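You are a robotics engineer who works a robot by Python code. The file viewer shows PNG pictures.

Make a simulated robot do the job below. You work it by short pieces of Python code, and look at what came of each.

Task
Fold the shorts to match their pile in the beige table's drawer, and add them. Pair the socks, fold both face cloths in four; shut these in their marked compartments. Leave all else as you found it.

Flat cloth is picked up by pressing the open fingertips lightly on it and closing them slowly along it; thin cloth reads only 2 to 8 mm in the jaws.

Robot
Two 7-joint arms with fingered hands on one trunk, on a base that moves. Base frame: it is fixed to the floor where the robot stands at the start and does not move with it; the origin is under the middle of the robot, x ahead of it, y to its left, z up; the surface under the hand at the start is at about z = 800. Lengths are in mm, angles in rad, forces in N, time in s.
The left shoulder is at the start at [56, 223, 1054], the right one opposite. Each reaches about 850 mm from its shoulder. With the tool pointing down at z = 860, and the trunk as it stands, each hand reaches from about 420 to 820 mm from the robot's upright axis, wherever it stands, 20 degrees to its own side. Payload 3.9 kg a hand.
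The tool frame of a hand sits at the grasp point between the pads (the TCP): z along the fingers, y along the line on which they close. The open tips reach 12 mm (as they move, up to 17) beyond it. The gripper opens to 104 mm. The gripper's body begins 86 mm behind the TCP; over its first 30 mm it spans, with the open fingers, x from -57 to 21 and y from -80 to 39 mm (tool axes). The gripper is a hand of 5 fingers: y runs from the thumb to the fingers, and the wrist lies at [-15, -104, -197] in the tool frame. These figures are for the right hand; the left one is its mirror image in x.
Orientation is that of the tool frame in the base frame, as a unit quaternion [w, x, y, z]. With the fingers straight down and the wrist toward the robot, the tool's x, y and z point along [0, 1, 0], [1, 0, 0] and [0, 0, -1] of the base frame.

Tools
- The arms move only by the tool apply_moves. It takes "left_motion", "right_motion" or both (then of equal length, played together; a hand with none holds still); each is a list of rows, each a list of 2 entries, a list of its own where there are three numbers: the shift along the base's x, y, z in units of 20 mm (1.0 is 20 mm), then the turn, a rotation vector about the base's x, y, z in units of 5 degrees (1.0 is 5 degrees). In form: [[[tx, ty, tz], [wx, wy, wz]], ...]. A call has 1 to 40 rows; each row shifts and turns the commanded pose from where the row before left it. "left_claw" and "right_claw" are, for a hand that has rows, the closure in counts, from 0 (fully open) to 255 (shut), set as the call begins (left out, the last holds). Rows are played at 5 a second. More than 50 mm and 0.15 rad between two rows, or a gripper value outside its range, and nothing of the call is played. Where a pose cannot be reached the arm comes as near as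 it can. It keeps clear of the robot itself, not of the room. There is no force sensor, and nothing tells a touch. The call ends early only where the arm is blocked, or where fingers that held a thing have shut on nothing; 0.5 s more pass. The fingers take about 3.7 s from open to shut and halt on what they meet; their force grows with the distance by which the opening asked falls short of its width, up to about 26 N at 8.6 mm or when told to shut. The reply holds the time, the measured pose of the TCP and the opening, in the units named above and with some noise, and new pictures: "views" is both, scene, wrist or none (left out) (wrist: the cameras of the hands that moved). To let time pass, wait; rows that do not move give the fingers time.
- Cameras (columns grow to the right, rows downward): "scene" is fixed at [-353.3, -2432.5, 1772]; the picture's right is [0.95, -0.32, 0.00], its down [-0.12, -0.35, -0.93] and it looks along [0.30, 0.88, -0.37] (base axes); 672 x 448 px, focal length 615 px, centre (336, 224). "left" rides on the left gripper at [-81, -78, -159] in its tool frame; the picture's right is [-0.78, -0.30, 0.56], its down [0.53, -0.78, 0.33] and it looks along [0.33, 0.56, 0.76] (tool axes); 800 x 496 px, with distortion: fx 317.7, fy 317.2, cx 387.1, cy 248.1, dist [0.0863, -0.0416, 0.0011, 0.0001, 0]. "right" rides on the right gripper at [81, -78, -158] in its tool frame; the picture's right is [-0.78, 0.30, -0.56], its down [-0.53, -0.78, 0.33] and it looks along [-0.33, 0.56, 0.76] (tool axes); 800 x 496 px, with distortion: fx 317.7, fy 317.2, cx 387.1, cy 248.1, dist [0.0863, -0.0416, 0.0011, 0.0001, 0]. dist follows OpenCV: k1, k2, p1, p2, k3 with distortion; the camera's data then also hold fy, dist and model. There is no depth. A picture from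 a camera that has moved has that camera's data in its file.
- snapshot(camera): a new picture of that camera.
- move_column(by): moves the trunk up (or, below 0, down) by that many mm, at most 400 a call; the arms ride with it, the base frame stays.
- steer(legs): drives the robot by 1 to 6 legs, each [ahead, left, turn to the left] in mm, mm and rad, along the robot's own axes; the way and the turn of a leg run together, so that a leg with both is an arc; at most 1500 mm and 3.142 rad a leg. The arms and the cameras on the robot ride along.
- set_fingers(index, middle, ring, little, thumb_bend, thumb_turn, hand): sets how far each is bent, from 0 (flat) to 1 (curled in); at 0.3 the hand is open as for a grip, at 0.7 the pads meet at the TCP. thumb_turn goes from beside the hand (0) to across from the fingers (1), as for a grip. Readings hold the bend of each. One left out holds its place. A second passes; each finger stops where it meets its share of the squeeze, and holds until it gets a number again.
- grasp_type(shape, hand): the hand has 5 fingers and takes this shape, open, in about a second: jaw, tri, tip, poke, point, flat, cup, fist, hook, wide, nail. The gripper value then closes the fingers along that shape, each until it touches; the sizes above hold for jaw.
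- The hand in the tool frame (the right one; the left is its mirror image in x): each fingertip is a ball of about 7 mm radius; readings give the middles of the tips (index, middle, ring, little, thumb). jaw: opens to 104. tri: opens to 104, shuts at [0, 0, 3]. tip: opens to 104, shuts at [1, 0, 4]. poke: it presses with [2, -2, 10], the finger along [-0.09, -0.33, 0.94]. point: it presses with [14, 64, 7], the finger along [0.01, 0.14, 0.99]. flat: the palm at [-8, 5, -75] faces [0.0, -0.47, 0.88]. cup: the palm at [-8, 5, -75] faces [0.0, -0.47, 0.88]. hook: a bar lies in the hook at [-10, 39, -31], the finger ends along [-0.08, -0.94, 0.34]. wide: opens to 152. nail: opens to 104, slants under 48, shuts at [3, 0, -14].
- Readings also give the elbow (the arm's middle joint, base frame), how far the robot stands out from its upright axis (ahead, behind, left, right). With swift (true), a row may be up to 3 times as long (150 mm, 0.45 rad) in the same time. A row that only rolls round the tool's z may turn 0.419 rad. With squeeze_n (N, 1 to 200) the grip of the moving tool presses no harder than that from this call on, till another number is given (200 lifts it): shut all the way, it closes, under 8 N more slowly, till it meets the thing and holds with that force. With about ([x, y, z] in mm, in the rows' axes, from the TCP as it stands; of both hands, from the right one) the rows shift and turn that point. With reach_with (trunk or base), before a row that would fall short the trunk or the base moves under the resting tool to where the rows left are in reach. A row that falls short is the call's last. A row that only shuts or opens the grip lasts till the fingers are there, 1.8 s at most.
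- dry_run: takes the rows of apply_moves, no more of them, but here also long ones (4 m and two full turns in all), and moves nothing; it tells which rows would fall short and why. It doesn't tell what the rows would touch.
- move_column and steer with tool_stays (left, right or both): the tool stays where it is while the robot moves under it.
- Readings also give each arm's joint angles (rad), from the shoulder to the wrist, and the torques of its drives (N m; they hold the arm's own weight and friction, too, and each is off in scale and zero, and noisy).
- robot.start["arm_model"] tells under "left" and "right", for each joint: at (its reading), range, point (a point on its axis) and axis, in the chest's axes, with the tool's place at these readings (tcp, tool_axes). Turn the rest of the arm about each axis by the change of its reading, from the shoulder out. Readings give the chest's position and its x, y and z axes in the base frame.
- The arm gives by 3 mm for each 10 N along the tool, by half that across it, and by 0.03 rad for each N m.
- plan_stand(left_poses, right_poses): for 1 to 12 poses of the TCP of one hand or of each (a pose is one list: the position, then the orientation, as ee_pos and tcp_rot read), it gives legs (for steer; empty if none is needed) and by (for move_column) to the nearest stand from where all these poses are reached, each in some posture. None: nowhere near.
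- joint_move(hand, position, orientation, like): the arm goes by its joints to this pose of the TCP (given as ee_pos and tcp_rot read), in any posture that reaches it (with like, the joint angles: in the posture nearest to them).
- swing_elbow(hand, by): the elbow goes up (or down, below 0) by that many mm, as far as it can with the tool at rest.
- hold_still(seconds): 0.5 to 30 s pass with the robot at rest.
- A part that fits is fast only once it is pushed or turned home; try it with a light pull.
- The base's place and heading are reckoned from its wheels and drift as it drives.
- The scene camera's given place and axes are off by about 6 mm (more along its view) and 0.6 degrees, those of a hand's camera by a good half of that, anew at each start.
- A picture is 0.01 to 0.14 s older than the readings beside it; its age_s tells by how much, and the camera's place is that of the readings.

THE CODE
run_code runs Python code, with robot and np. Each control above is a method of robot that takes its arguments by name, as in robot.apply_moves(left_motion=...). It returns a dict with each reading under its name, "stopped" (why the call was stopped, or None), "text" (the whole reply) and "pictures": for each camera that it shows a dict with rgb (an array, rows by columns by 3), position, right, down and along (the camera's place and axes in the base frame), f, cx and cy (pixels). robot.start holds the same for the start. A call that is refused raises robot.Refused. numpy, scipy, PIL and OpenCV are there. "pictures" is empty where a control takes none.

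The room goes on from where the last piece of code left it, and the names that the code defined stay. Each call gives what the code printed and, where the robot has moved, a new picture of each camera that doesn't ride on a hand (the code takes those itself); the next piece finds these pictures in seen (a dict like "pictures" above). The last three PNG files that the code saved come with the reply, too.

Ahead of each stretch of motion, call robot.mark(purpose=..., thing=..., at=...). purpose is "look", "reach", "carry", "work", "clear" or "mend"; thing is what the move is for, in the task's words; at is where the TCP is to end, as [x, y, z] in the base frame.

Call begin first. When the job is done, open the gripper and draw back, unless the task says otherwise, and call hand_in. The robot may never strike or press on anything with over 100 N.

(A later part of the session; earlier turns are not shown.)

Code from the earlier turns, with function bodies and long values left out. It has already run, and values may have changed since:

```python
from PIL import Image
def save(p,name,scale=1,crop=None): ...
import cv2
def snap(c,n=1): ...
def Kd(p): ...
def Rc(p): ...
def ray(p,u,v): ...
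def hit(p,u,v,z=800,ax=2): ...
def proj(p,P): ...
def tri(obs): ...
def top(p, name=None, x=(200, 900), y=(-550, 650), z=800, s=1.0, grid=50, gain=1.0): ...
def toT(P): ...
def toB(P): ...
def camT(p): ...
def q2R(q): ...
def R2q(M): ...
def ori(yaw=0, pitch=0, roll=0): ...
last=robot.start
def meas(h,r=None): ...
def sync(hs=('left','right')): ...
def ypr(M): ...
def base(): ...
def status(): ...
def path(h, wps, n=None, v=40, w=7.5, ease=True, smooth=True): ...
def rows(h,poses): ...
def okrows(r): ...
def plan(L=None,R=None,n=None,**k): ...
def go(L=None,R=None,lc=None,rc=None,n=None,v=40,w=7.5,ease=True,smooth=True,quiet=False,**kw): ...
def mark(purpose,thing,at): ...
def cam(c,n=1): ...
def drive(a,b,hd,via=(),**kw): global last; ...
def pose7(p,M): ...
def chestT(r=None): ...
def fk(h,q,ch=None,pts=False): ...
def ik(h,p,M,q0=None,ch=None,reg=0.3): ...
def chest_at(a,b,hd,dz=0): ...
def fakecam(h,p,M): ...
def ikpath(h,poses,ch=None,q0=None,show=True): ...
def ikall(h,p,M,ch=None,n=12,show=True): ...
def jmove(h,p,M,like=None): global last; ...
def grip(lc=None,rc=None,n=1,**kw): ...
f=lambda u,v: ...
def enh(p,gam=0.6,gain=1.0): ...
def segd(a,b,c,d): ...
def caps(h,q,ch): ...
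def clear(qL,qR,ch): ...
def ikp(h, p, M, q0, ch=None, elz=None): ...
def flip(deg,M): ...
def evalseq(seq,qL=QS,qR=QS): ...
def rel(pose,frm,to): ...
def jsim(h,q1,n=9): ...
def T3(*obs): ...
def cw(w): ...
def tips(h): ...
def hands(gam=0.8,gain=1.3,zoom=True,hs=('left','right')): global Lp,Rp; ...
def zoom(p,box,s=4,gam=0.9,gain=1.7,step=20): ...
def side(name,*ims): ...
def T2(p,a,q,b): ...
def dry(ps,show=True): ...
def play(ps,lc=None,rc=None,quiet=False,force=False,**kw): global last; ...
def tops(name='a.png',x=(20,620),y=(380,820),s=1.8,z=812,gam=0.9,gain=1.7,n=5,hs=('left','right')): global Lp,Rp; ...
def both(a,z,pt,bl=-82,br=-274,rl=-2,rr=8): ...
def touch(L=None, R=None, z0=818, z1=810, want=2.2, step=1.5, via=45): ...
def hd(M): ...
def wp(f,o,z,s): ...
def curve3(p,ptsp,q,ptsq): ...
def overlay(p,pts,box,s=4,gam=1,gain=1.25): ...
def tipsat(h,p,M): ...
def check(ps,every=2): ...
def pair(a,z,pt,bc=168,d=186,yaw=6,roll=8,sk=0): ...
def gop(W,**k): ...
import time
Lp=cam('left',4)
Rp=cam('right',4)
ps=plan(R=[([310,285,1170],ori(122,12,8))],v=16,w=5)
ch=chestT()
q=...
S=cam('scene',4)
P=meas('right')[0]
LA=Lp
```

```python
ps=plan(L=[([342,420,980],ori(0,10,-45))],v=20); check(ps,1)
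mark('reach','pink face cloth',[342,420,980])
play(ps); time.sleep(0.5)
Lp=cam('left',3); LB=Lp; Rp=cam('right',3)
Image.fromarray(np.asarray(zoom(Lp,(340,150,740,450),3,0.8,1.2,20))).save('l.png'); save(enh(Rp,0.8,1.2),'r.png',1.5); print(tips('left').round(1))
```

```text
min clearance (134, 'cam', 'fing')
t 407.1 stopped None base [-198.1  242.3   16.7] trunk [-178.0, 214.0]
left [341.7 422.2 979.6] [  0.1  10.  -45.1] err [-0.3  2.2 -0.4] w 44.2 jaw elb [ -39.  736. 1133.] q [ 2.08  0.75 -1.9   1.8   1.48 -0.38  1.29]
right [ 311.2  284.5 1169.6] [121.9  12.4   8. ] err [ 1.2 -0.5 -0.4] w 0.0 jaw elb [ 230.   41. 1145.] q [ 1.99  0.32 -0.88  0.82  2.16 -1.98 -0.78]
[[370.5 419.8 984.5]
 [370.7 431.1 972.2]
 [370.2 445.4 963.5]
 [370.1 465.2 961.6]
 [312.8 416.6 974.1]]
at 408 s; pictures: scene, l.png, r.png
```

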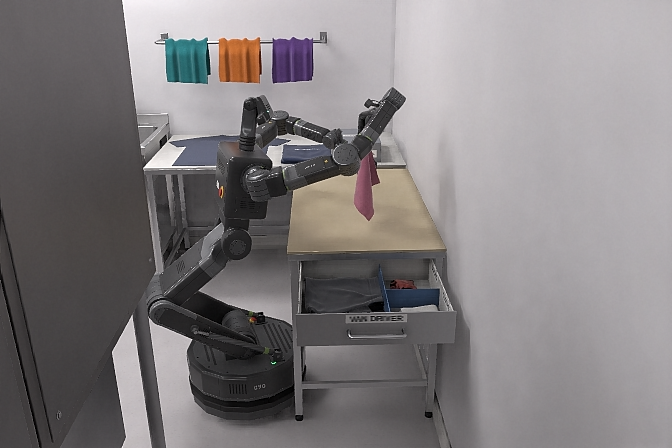

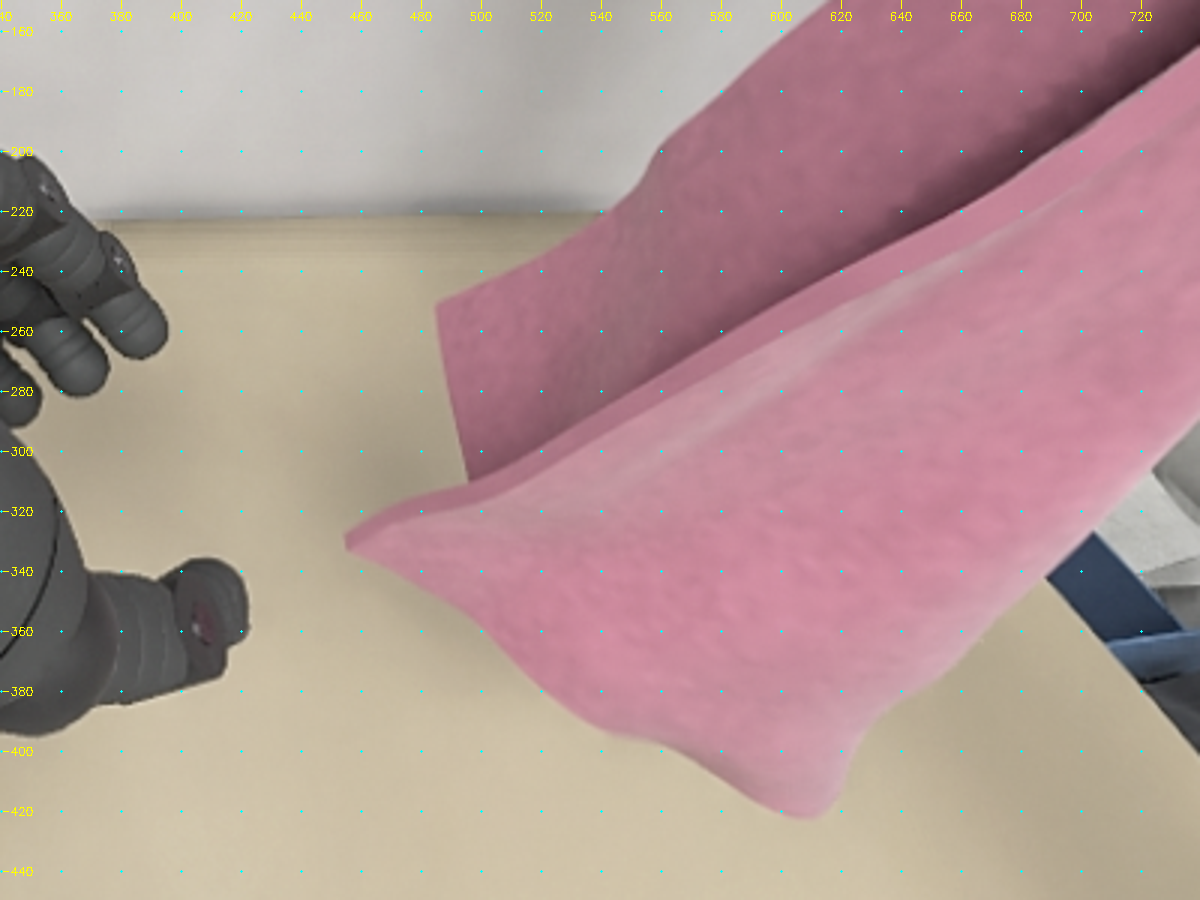

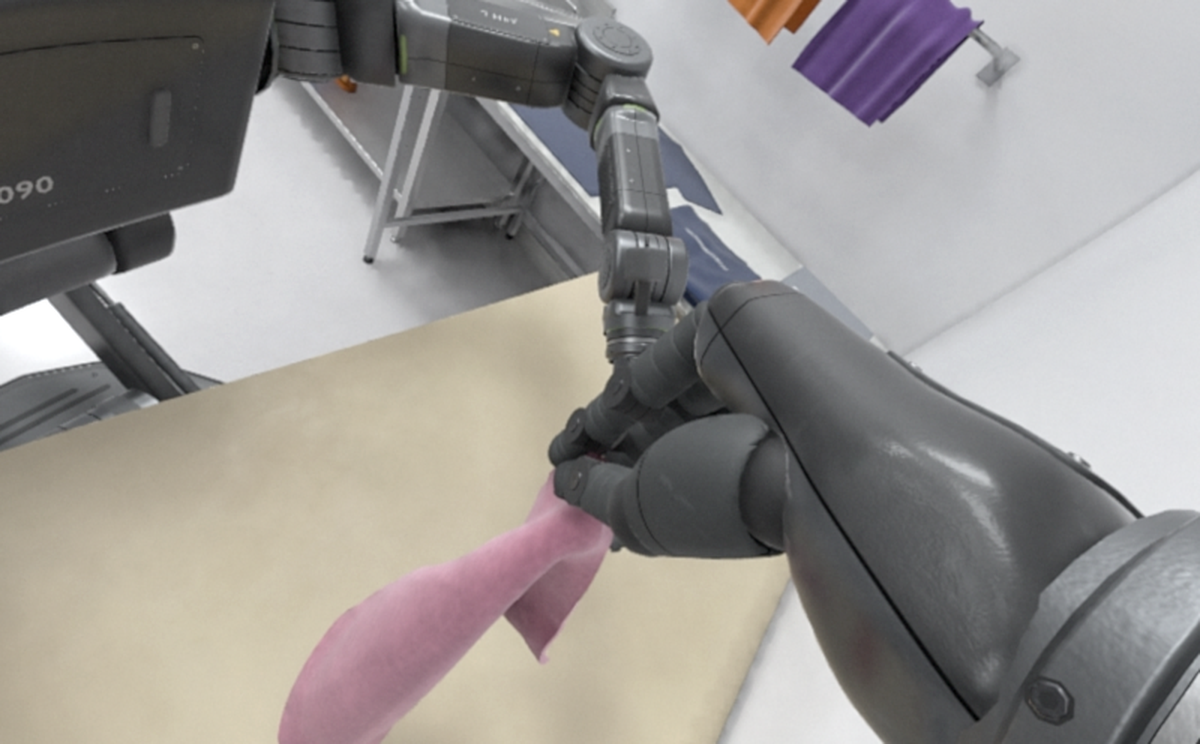

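```python
print('C2',T2(LA,(622,286),LB,(455,330.5)),'C3',T2(LA,(616,186),LB,(485,251)))
print('upper edge',curve3(LA,[(640,275),(660,264),(700,251),(740,234),(780,207)],LB,[(455,330),(470,320),(500,312),(530,295),(580,265),(630,238),(680,209),(730,178)]).round())
print('lower edge',curve3(LA,[(640,297),(665,310),(697,332),(740,360),(790,386)],LB,[(455,332),(475,342),(497,355),(515,376),(540,393),(565,400),(590,416),(610,422)]).round())
def corner(p):
    im=np.asarray(p['rgb']).astype(int); m=(im[...,0]-im[...,1]>35)[300:370,430:520]; ys,xs=np.nonzero(m); i=np.argmin(xs); return xs[i]+430,ys[xs<=xs[i]+1].mean().round(1)+300
for i in range(8):
    p=cam('left',1); print(corner(p),end=' '); time.sleep(0.15)
```

```text
C2 (array([337.6, 374.3, 953.1]), np.float64(3.7)) C3 (array([395.2, 332.1, 968.9]), np.float64(2.5))
upper edge [[ 357.  329.  933.]
 [ 359.  316.  938.]
 [ 340.  339.  969.]
 [ 331.  347.  988.]
 [ 330.  338. 1001.]]
lower edge [[331. 373. 955.]
 [326. 359. 948.]
 [317. 342. 938.]
 [302. 329. 933.]
 [287. 284. 911.]]
(np.int64(456), np.float64(330.2)) (np.int64(456), np.float64(330.0)) (np.int64(456), np.float64(330.5)) (np.int64(456), np.float64(330.3)) (np.int64(456), np.float64(330.5)) (np.int64(456), np.float64(330.3)) (np.int64(457), np.float64(330.2)) (np.int64(456), np.float64(330.5))
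at 408 s; pictures: none, as the robot has not moved
```

```python
M=ori(-5,-8,-68)
ps=plan(L=[([338,392,975],M)],v=14,w=6); check(ps,1)
q=np.array(last['left_joint angles']);ch=chestT()
for p,Mm in ps['left'][::2]+[(np.array([332,357,962.]),M)]:
    q,e=ik('left',p,Mm,q,ch,reg=2); print(p.round(),round(e,1),q.round(2),fk('left',q,ch,True)[2][3].round())
mark('reach','pink face cloth',[338,392,975])
play(ps,lc=cw(34))
Lp=cam('left',3); LC=Lp
Image.fromarray(np.asarray(zoom(Lp,(340,190,640,430),4,0.8,1.2,20))).save('l.png'); print(tips('left').round(1))
```

```text
min clearance (138, 'cam', 'fing')
[342. 417. 980.] 0.0 [ 2.03  0.74 -1.85  1.76  1.63 -0.39  1.14] [ -32.  739. 1120.]
[340. 407. 978.] 0.1 [ 1.78  0.74 -1.57  1.64  2.   -0.53  0.71] [ -21.  740. 1064.]
[339. 397. 976.] 0.0 [ 1.62  0.67 -1.39  1.5   2.24 -0.69  0.46] [  -6.  727. 1024.]
[338. 392. 975.] 0.0 [ 1.55  0.63 -1.32  1.41  2.34 -0.78  0.36] [   3.  717. 1007.]
[332. 357. 962.] 0.0 [ 1.55  0.6  -1.36  1.48  2.29 -0.68  0.42] [  10.  710. 1003.]
t 409.7 stopped None base [-198.1  242.3   16.7] trunk [-178.0, 214.0]
left [337.3 393.7 975. ] [ -4.6  -8.5 -67.9] err [-0.7  1.7 -0. ] w 34.6 jaw elb [-1.000e+00  7.180e+02  1.017e+03] q [ 1.58  0.65 -1.37  1.42  2.39 -0.76  0.34]
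right [ 311.3  284.4 1169.7] [121.9  12.4   8. ] err [ 1.3 -0.6 -0.3] w 0.0 jaw elb [ 230.   41. 1146.] q [ 1.99  0.32 -0.88  0.82  2.16 -1.98 -0.78]
[[360.  382.6 977.8]
 [360.  389.1 961.6]
 [362.2 399.3 947.6]
 [368.2 414.9 937.9]
 [313.  396.3 975.7]]
at 410 s; pictures: scene, l.png
```

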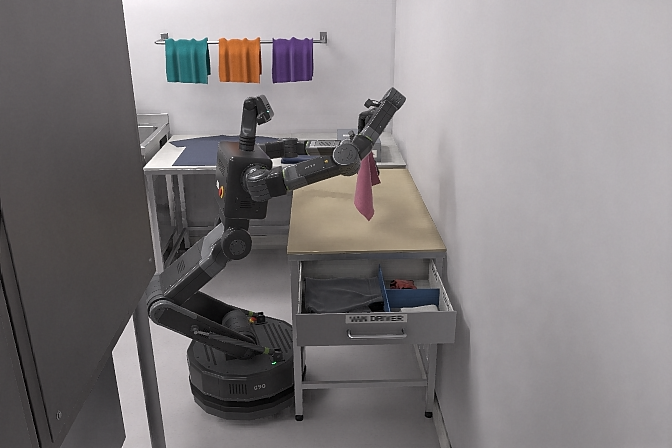

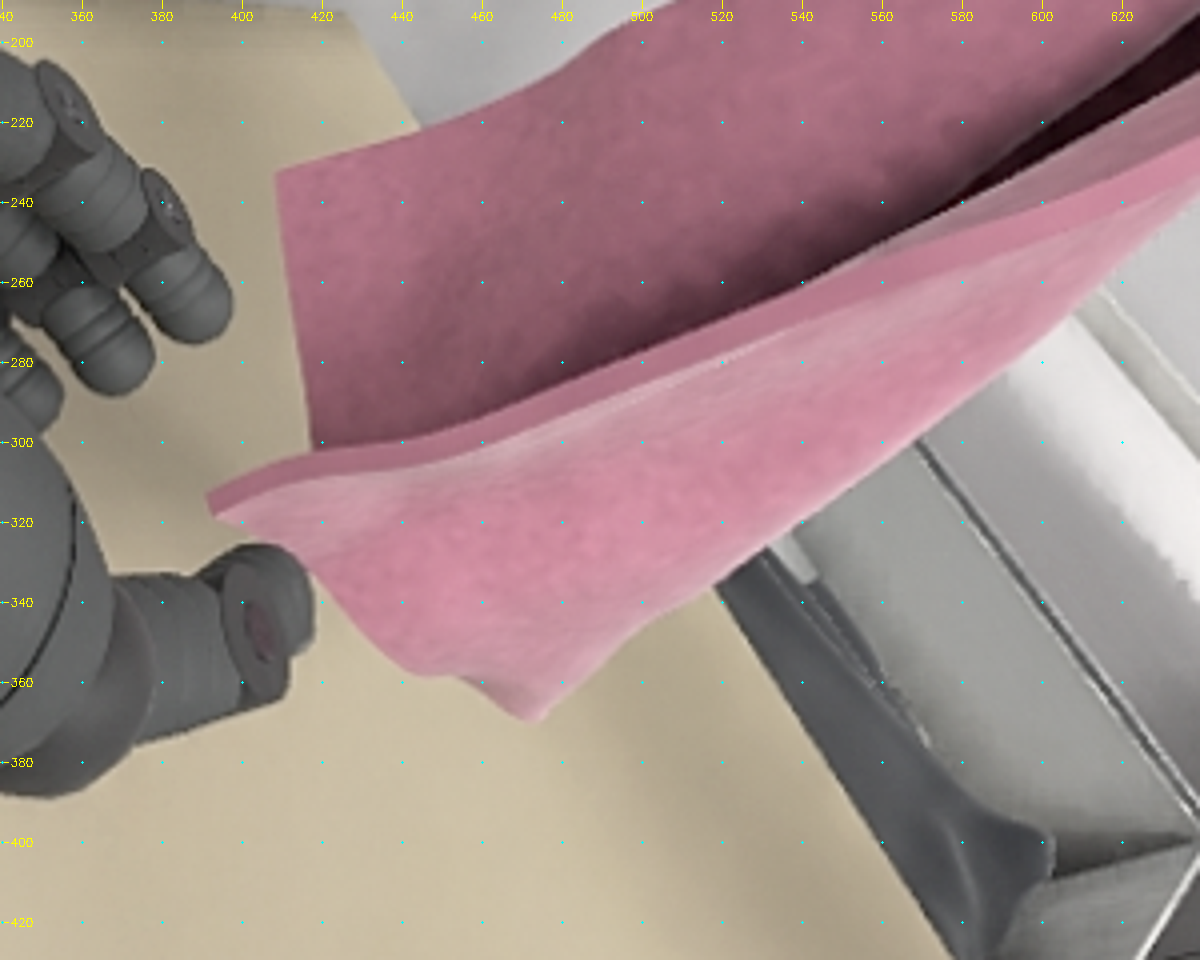

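```python
X,r=T2(LB,(456,331),LC,(392,316)); print('C2',X,r)
print('upper edge',curve3(LC,[(410,307),(430,304),(460,298),(500,282)],LB,[(456,331),(470,321),(500,313),(530,296),(580,266),(630,239)]).round())
print('lower edge',curve3(LC,[(405,323),(420,337),(440,356)],LB,[(456,333),(475,343),(497,356),(515,377),(540,394),(565,401)]).round())
p,Mm=meas('left'); print('tool coords',(Mm.T@(X-p)).round(1) if isinstance(Mm,np.ndarray) else Mm.inv().apply(X-p).round(1))
print('index proj',proj(LC,tips('left')[[0,1,4]]).round())
```

```text
C2 [338.3 371.1 947.9] 0.6
upper edge [[ 338.  363.  961.]
 [ 332.  359.  974.]
 [ 324.  356.  996.]
 [ 320.  348. 1020.]]
lower edge [[326. 381. 967.]
 [321. 340. 932.]
 [302. 331. 934.]]
tool coords [16.6  7.3 30.3]
index proj [[389. 270.]
 [369. 284.]
 [406. 345.]]
at 410 s; pictures: none, as the robot has not moved
```

```python
mark('reach','pink face cloth',[330,354,957])
go(L=[([330,353.5,956.5],M)],v=14,quiet=True)
L1=cam('left',2)
mark('work','pink face cloth',[330,354,957])
grip(lc=255,n=7)
Lp=cam('left',3)
side('l.png',np.asarray(zoom(L1,(320,200,560,400),3.4,0.8,1.3,40)),np.asarray(zoom(Lp,(320,200,560,400),3.4,0.8,1.3,40)))
t=tips('left'); print(t.round(1),np.linalg.norm(t[4]-t[0]),np.linalg.norm(t[4]-t[1]))
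```

```text
t 414.8 stopped None base [-198.1  242.3   16.7] trunk [-178.0, 214.0]
left [328.7 355.1 956.2] [ -4.6  -8.2 -67.8] err [-1.3  1.6 -0.3] w 0.0 jaw elb [   6.  712. 1014.] q [ 1.58  0.62 -1.43  1.51  2.35 -0.64  0.38]
right [ 311.2  284.3 1169.7] [121.9  12.4   8. ] err [ 1.2 -0.7 -0.3] w 0.0 jaw elb [ 230.   41. 1146.] q [ 1.99  0.32 -0.88  0.82  2.15 -1.98 -0.78]
[[332.3 347.3 960.8]
 [328.1 356.1 943.5]
 [328.8 366.2 929.9]
 [334.3 381.7 920.7]
 [320.  353.7 956. ]] 14.681621163890595 15.08442905780656
at 415 s; pictures: scene, l.png
```

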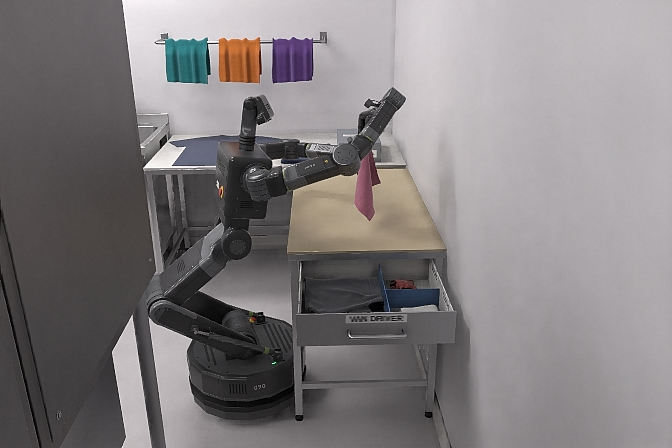

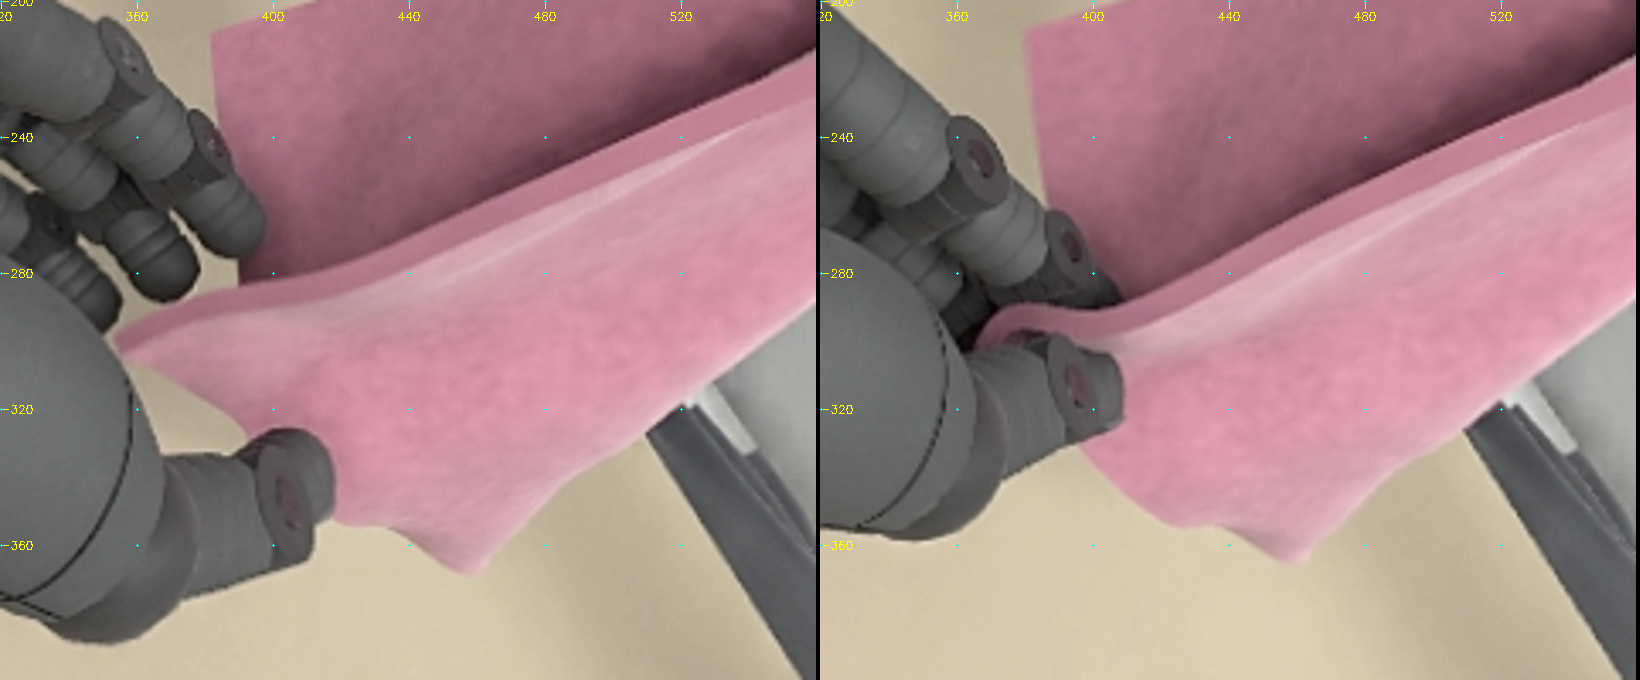

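```python
PHI=12.; U=np.array([np.cos(np.radians(PHI)),np.sin(np.radians(PHI)),0]); V=np.array([-U[1],U[0],0]); O=np.array([440,365,0.])
def pp(u,z,pt,d=218,vc=0,yaw=4,rl=12,rr=16,sk=0):
    return (O+U*(u+sk)+V*(vc+d/2)+[0,0,z],ori(PHI-yaw,pt,-rl)),(O+U*(u-sk)+V*(vc-d/2)+[0,0,z],ori(PHI+yaw,pt,rr))
E=pp(-5,1090,10,d=212)
ps=plan(L=[([360,425,1010],ori(0,0,-48)),E[0]],R=[([380,265,1140],ori(72,12,12)),E[1]],v=22,w=7); check(ps,1)
print([round(np.linalg.norm(a[0]-b[0])) for a,b in zip(ps['left'],ps['right'])])
mark('work','pink face cloth',[435,364,1090])
play(ps); time.sleep(1)
hands(0.8,1.3,False)
S=cam('scene',4); save(enh(S,0.9,1.1),'s.png',6,(315,100,455,240))
```

```text
min clearance (88, 'cam', 'cam')
[222, 218, 215, 213, 211, 210, 208, 207, 205, 205, 205, 206, 207, 208, 210, 211, 212]
t 419.3 stopped None base [-198.1  242.3   16.7] trunk [-178.0, 214.0]
left [ 412.5  468.2 1089.7] [  8.  10. -12.] err [-0.6  0.5 -0.3] w 0.0 jaw elb [   3.  646. 1229.] q [ 2.36  0.4  -1.92  1.33  1.66 -0.92  0.94]
right [ 458.5  259.3 1089.8] [16.1 10.2 16.1] err [ 1.3 -1.  -0.2] w 0.0 jaw elb [ 216.  -76. 1113.] q [ 1.94  0.7  -1.22  1.51  1.23 -1.33  0.94]
at 421 s; pictures: scene, l.png, r.png, s.png
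```

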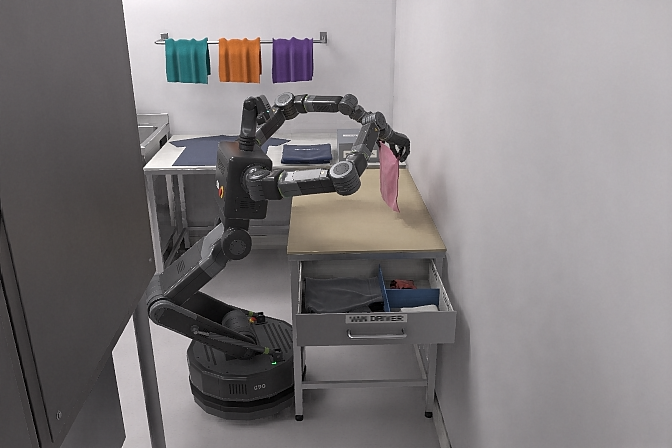

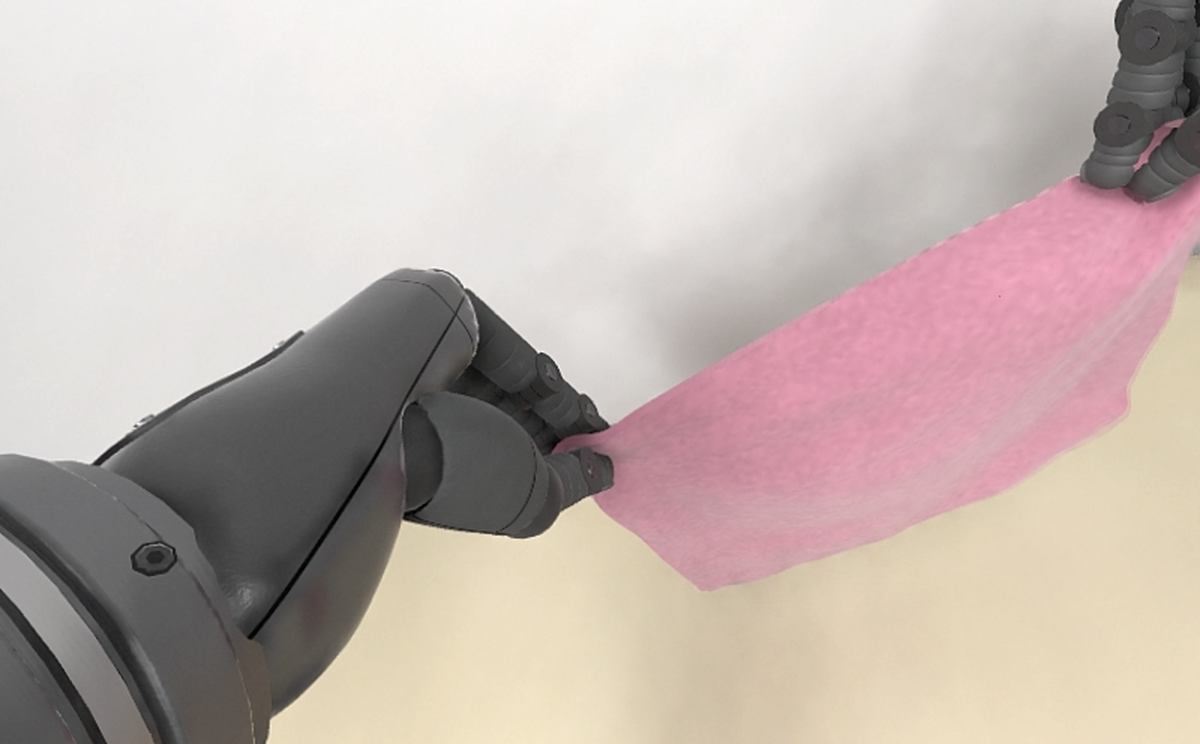

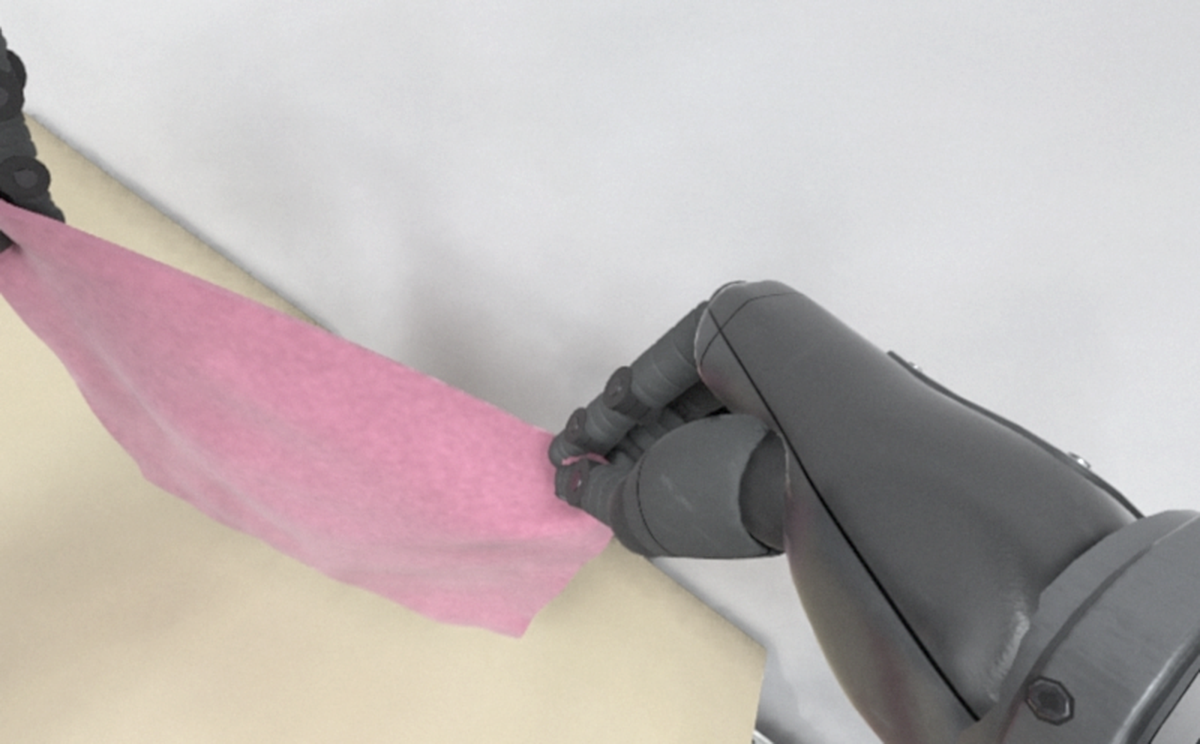

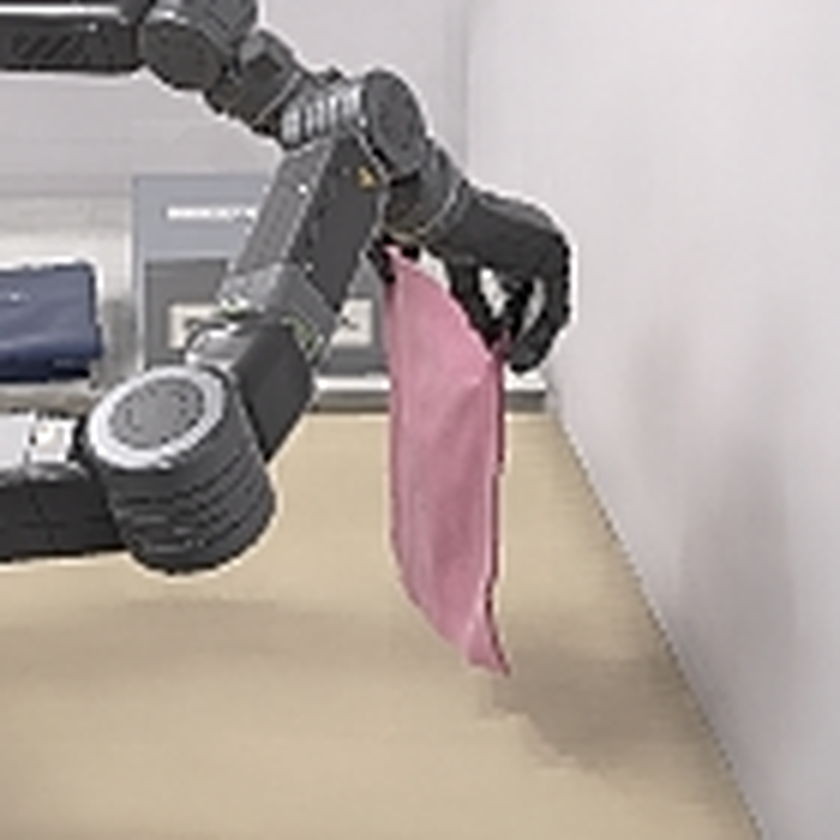

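```python
s=1/1.5
A=T2(Lp,(707*s,590*s),Rp,(143*s,477*s)); B=T2(Lp,(1128*s,408*s),Rp,(521*s,636*s)); print(A,B,np.linalg.norm(A[0]-B[0]))
W=[pp(8,1052,14,d=224),pp(-45,1012,16,d=225),pp(-120,965,16,d=225),pp(-200,918,14,d=225)]
mark('work','pink face cloth',O+U*-200+[0,0,918])
gop(W,v=24)
def topr(p,u=(-260,60),v=(-190,190),z=804,s=2.2,gam=0.9,gain=1.1,grid=50):
    us=np.arange(u[1],u[0],-1/s); vs=np.arange(v[1],v[0],-1/s); UU,VV=np.meshgrid(us,vs,indexing='ij')
    P=O+UU.reshape(-1,1)*U+VV.reshape(-1,1)*V+[0,0,z]; uv=proj(p,P).astype(np.float32)
    im=cv2.remap(np.asarray(enh(p,gam,gain)['rgb']),uv[:,0].reshape(UU.shape),uv[:,1].reshape(UU.shape),cv2.INTER_CUBIC); ov=im.copy()
    for g in range(int(np.ceil(u[0]/grid))*grid,int(u[1]),grid): r=int((u[1]-g)*s); cv2.line(ov,(0,r),(im.shape[1],r),(0,255,255),1); cv2.putText(im,str(g),(2,r+4),0,0.4,(255,255,0),1); cv2.putText(ov,str(g),(2,r+4),0,0.4,(255,255,0),1)
    for g in range(int(np.ceil(v[0]/grid))*grid,int(v[1]),grid): c=int((v[1]-g)*s); cv2.line(ov,(c,0),(c,im.shape[0]),(0,255,255),1); cv2.putText(im,str(g),(c-14,12),0,0.4,(255,255,0),1); cv2.putText(ov,str(g),(c-14,12),0,0.4,(255,255,0),1)
    return cv2.addWeighted(im,0.8,ov,0.2,0)
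def uvz(X): d=np.array(X)-O; return np.array([d@U,d@V,X[2]]).round(1)
Lp=cam('left',3);Rp=cam('right',3)
side('a.png',topr(Lp),topr(Rp)); save(enh(Lp,0.8,1.3),'l.png',1.5); save(enh(Rp,0.8,1.3),'r.png',1.5)
```

```text
(array([405.8, 466.4, 898.9]), np.float64(2.7)) (array([448.8, 221.3, 923.5]), np.float64(3.3)) 250.05633365303905
t 424.7 stopped None base [-198.1  242.3   16.7] trunk [-178.0, 214.0]
left [220.9 432.6 917.2] [  7.9  14.1 -12. ] err [-0.1 -0.9 -0.8] w 0.0 jaw elb [ -47.  718. 1192.] q [ 2.31  0.69 -2.1   2.37  0.78 -1.04  1.96]
right [267.8 214.6 918.3] [16.4 14.6 16.5] err [-0.   1.2  0.3] w 0.0 jaw elb [ 150. -188. 1039.] q [ 1.61  1.11 -1.35  2.5   0.76 -1.32  1.6 ]
at 425 s; pictures: scene, a.png, l.png, r.png
```

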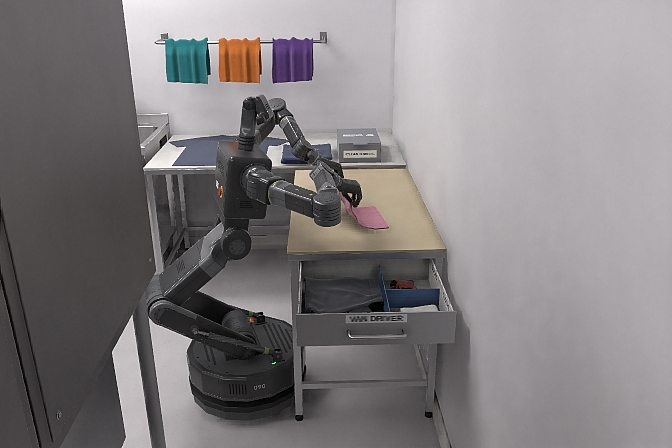

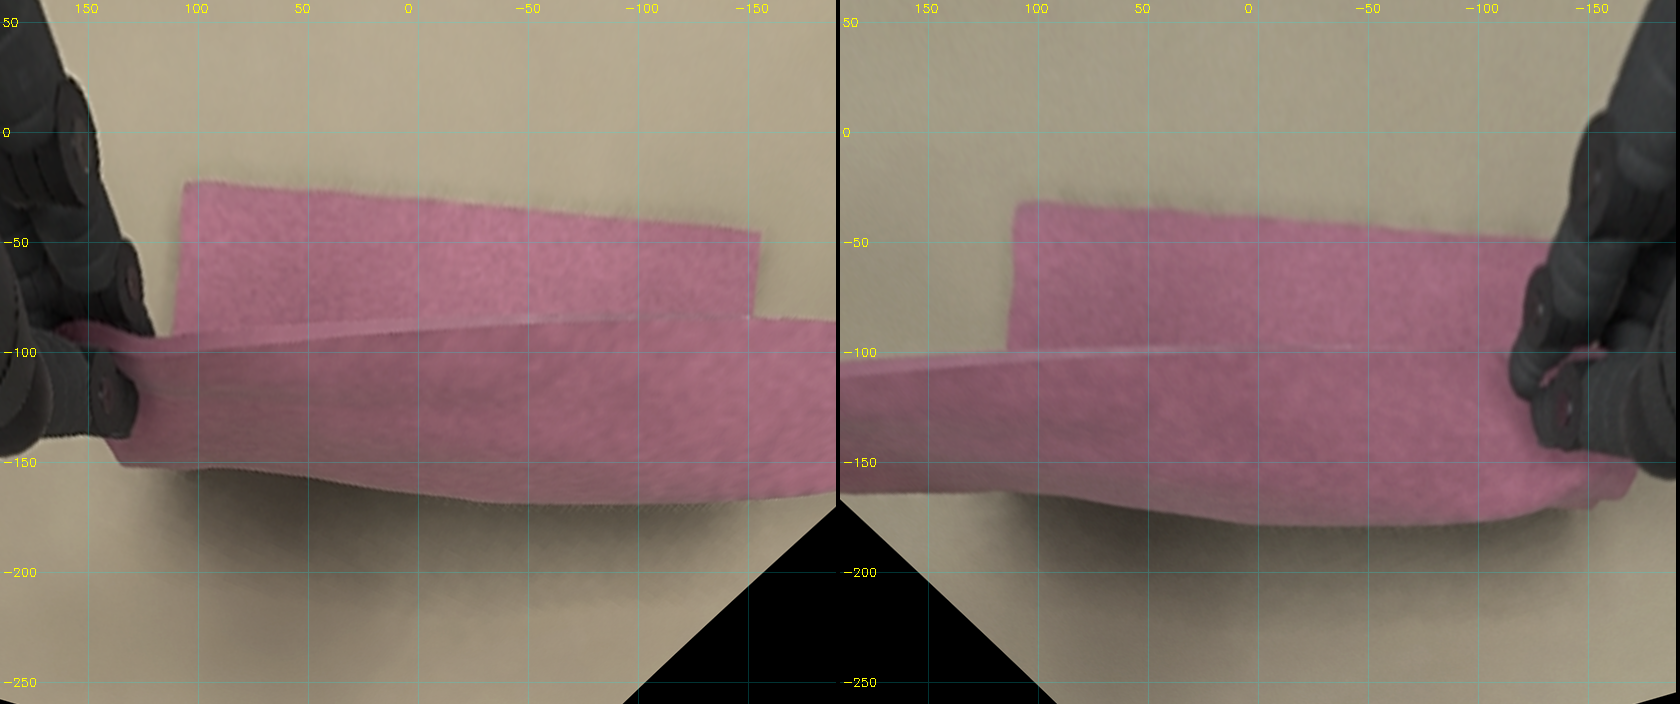

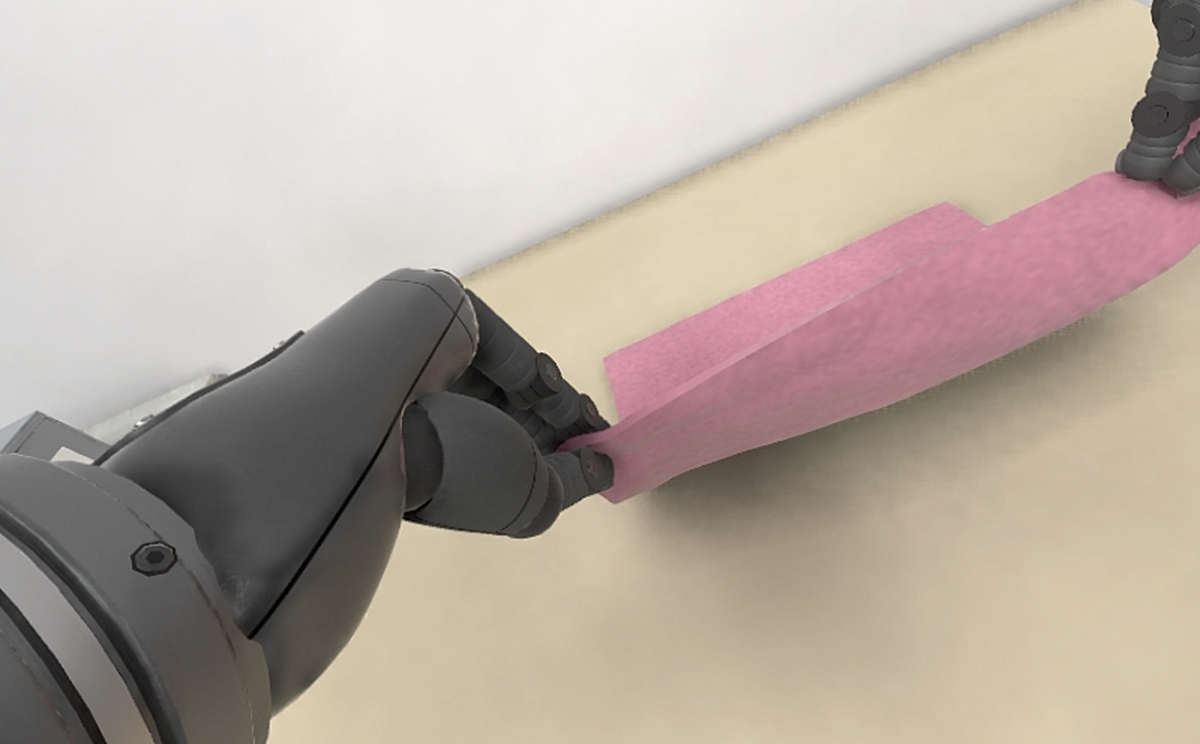

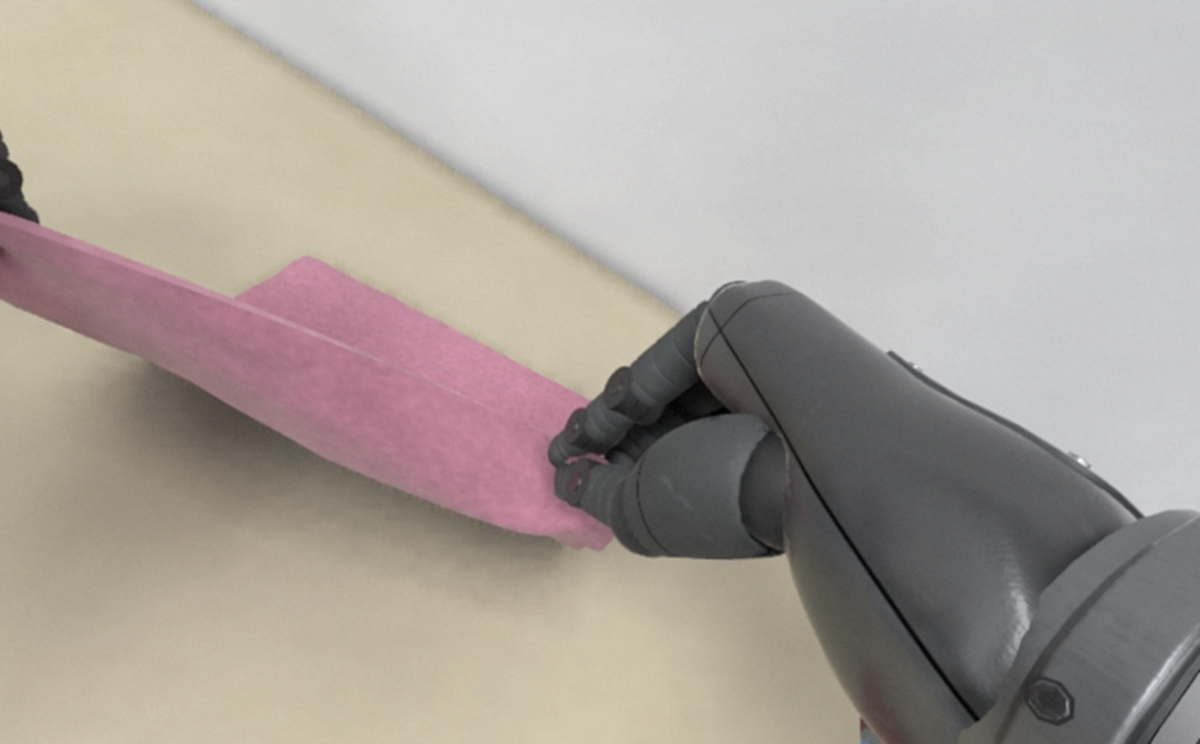

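```python
W=[pp(-165,924,6,d=226,vc=-8,sk=4),pp(-112,905,-5,d=227,vc=-15,sk=8),pp(-74,862,-15,d=228,vc=-19,sk=9)]
mark('work','pink face cloth',O+U*-74+V*-19+[0,0,862])
gop(W,v=22)
Lp=cam('left',3);Rp=cam('right',3)
side('a.png',topr(Lp,u=(-210,30),s=2.4),topr(Rp,u=(-210,30),s=2.4)); save(enh(Lp,0.8,1.3),'l.png',1.5); save(enh(Rp,0.8,1.3),'r.png',1.5)
```

```text
t 427.0 stopped None base [-198.1  242.3   16.7] trunk [-178.0, 214.0]
left [355.6 441.  860.7] [  7.7 -14.7 -12.1] err [-1.1 -3.4 -1.3] w 0.0 jaw elb [  45.  650. 1149.] q [ 2.06  0.37 -2.05  1.41  1.78 -0.87  0.88]
right [386.1 220.1 861.8] [ 16.3 -14.5  16.5] err [-0.3  2.4 -0.2] w 0.0 jaw elb [ 197. -124. 1034.] q [ 1.62  0.87 -1.38  1.68  1.41 -1.21  0.87]
at 427 s; pictures: scene, a.png, l.png, r.png
```

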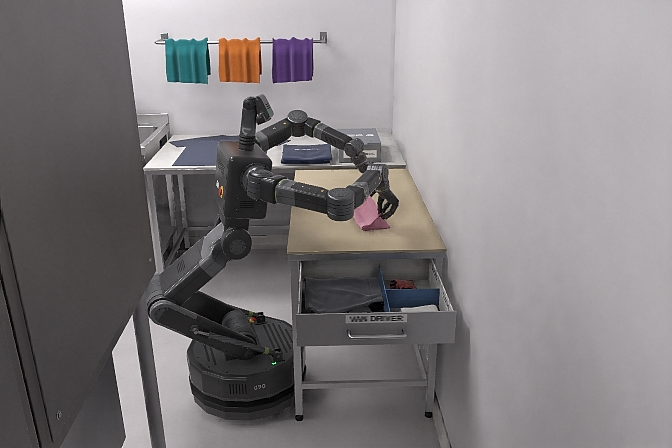

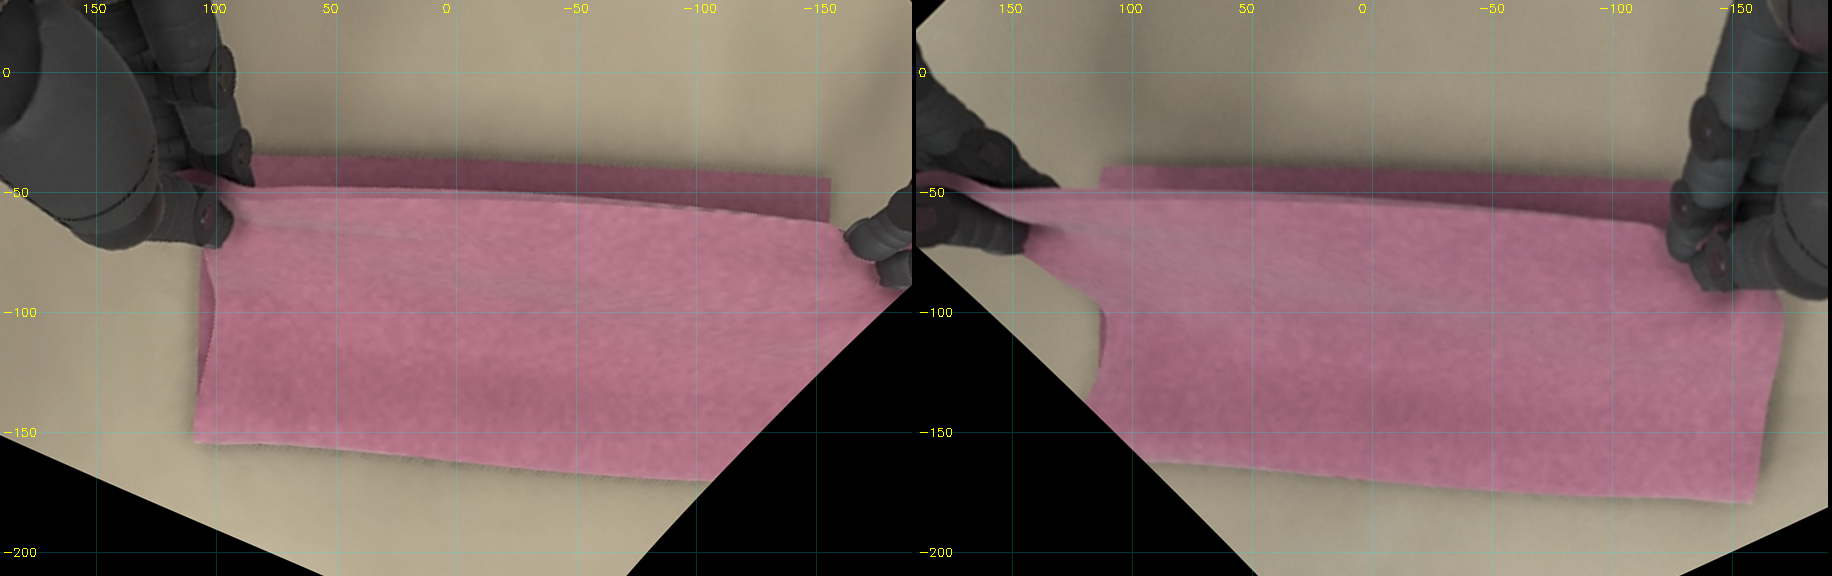

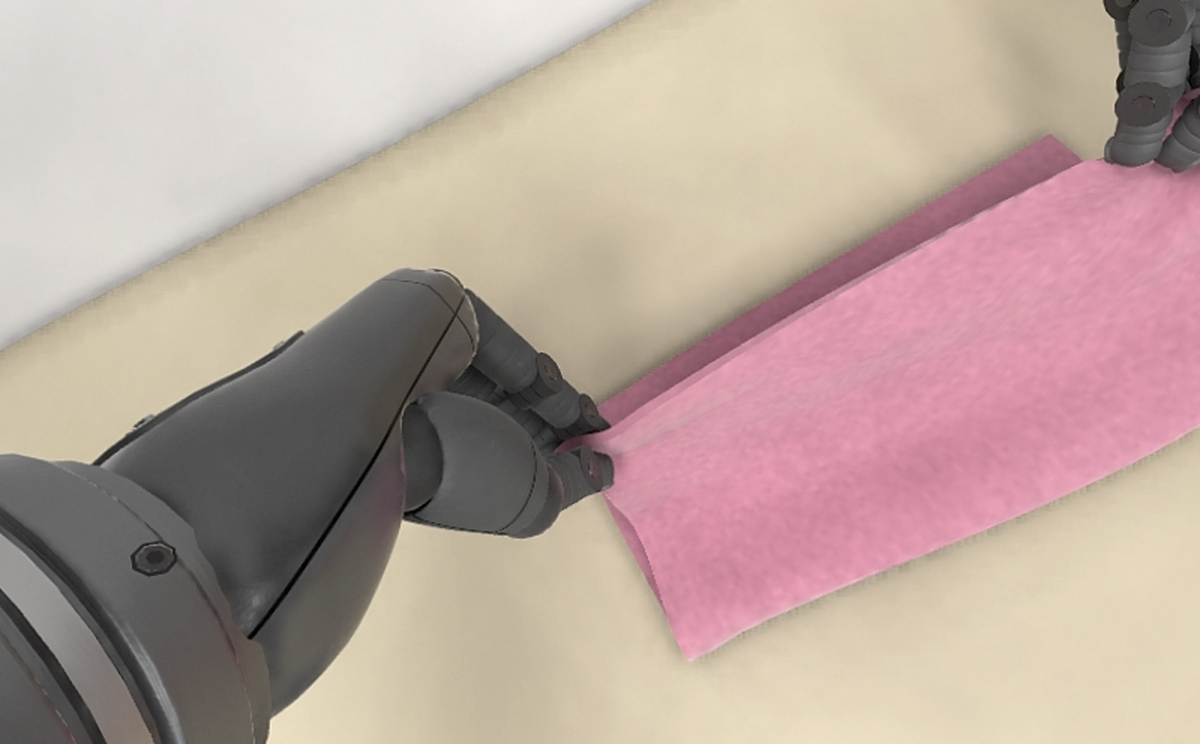

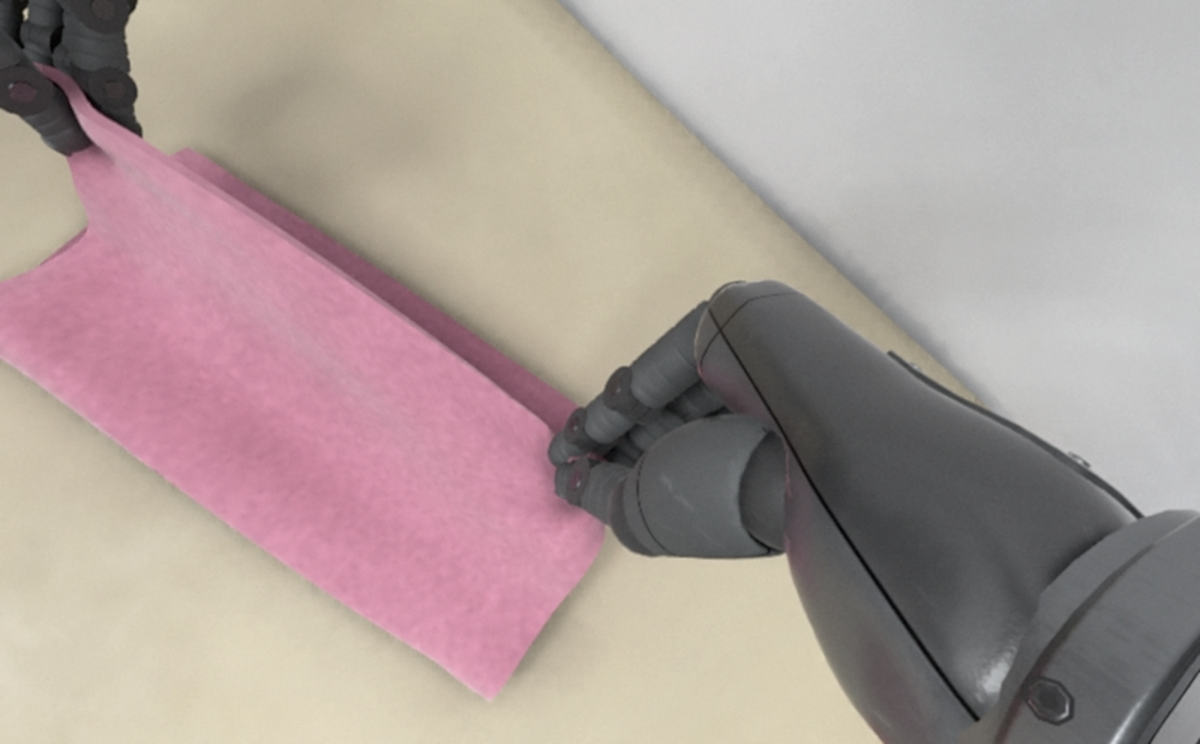

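```python
W=[pp(-56,826,-21,d=220,vc=-12,sk=2.5)]
mark('work','pink face cloth',O+U*-56+V*-12+[0,0,826])
gop([pp(-68,848,-18,d=220,vc=-12,sk=4)]+W,v=12)
Lp=cam('left',3);Rp=cam('right',3)
side('a.png',topr(Lp,u=(-210,30),s=2.4,z=806),topr(Rp,u=(-210,30),s=2.4,z=806)); save(enh(Lp,0.8,1.3),'l.png',1.5); save(enh(Rp,0.8,1.3),'r.png',1.5)
```

```text
t 428.6 stopped None base [-198.1  242.3   16.7] trunk [-178.0, 214.0]
left [366.3 448.6 824.5] [  8.3 -21.  -12. ] err [-1.  -1.1 -1.5] w 0.0 jaw elb [  65.  637. 1113.] q [ 1.94  0.32 -2.    1.22  1.87 -0.96  0.71]
right [408.3 234.1 825.6] [ 15.8 -20.6  16.3] err [ 0.2  0.6 -0.4] w 0.0 jaw elb [ 215.  -88. 1020.] q [ 1.58  0.74 -1.39  1.45  1.47 -1.23  0.74]
at 429 s; pictures: scene, a.png, l.png, r.png
```

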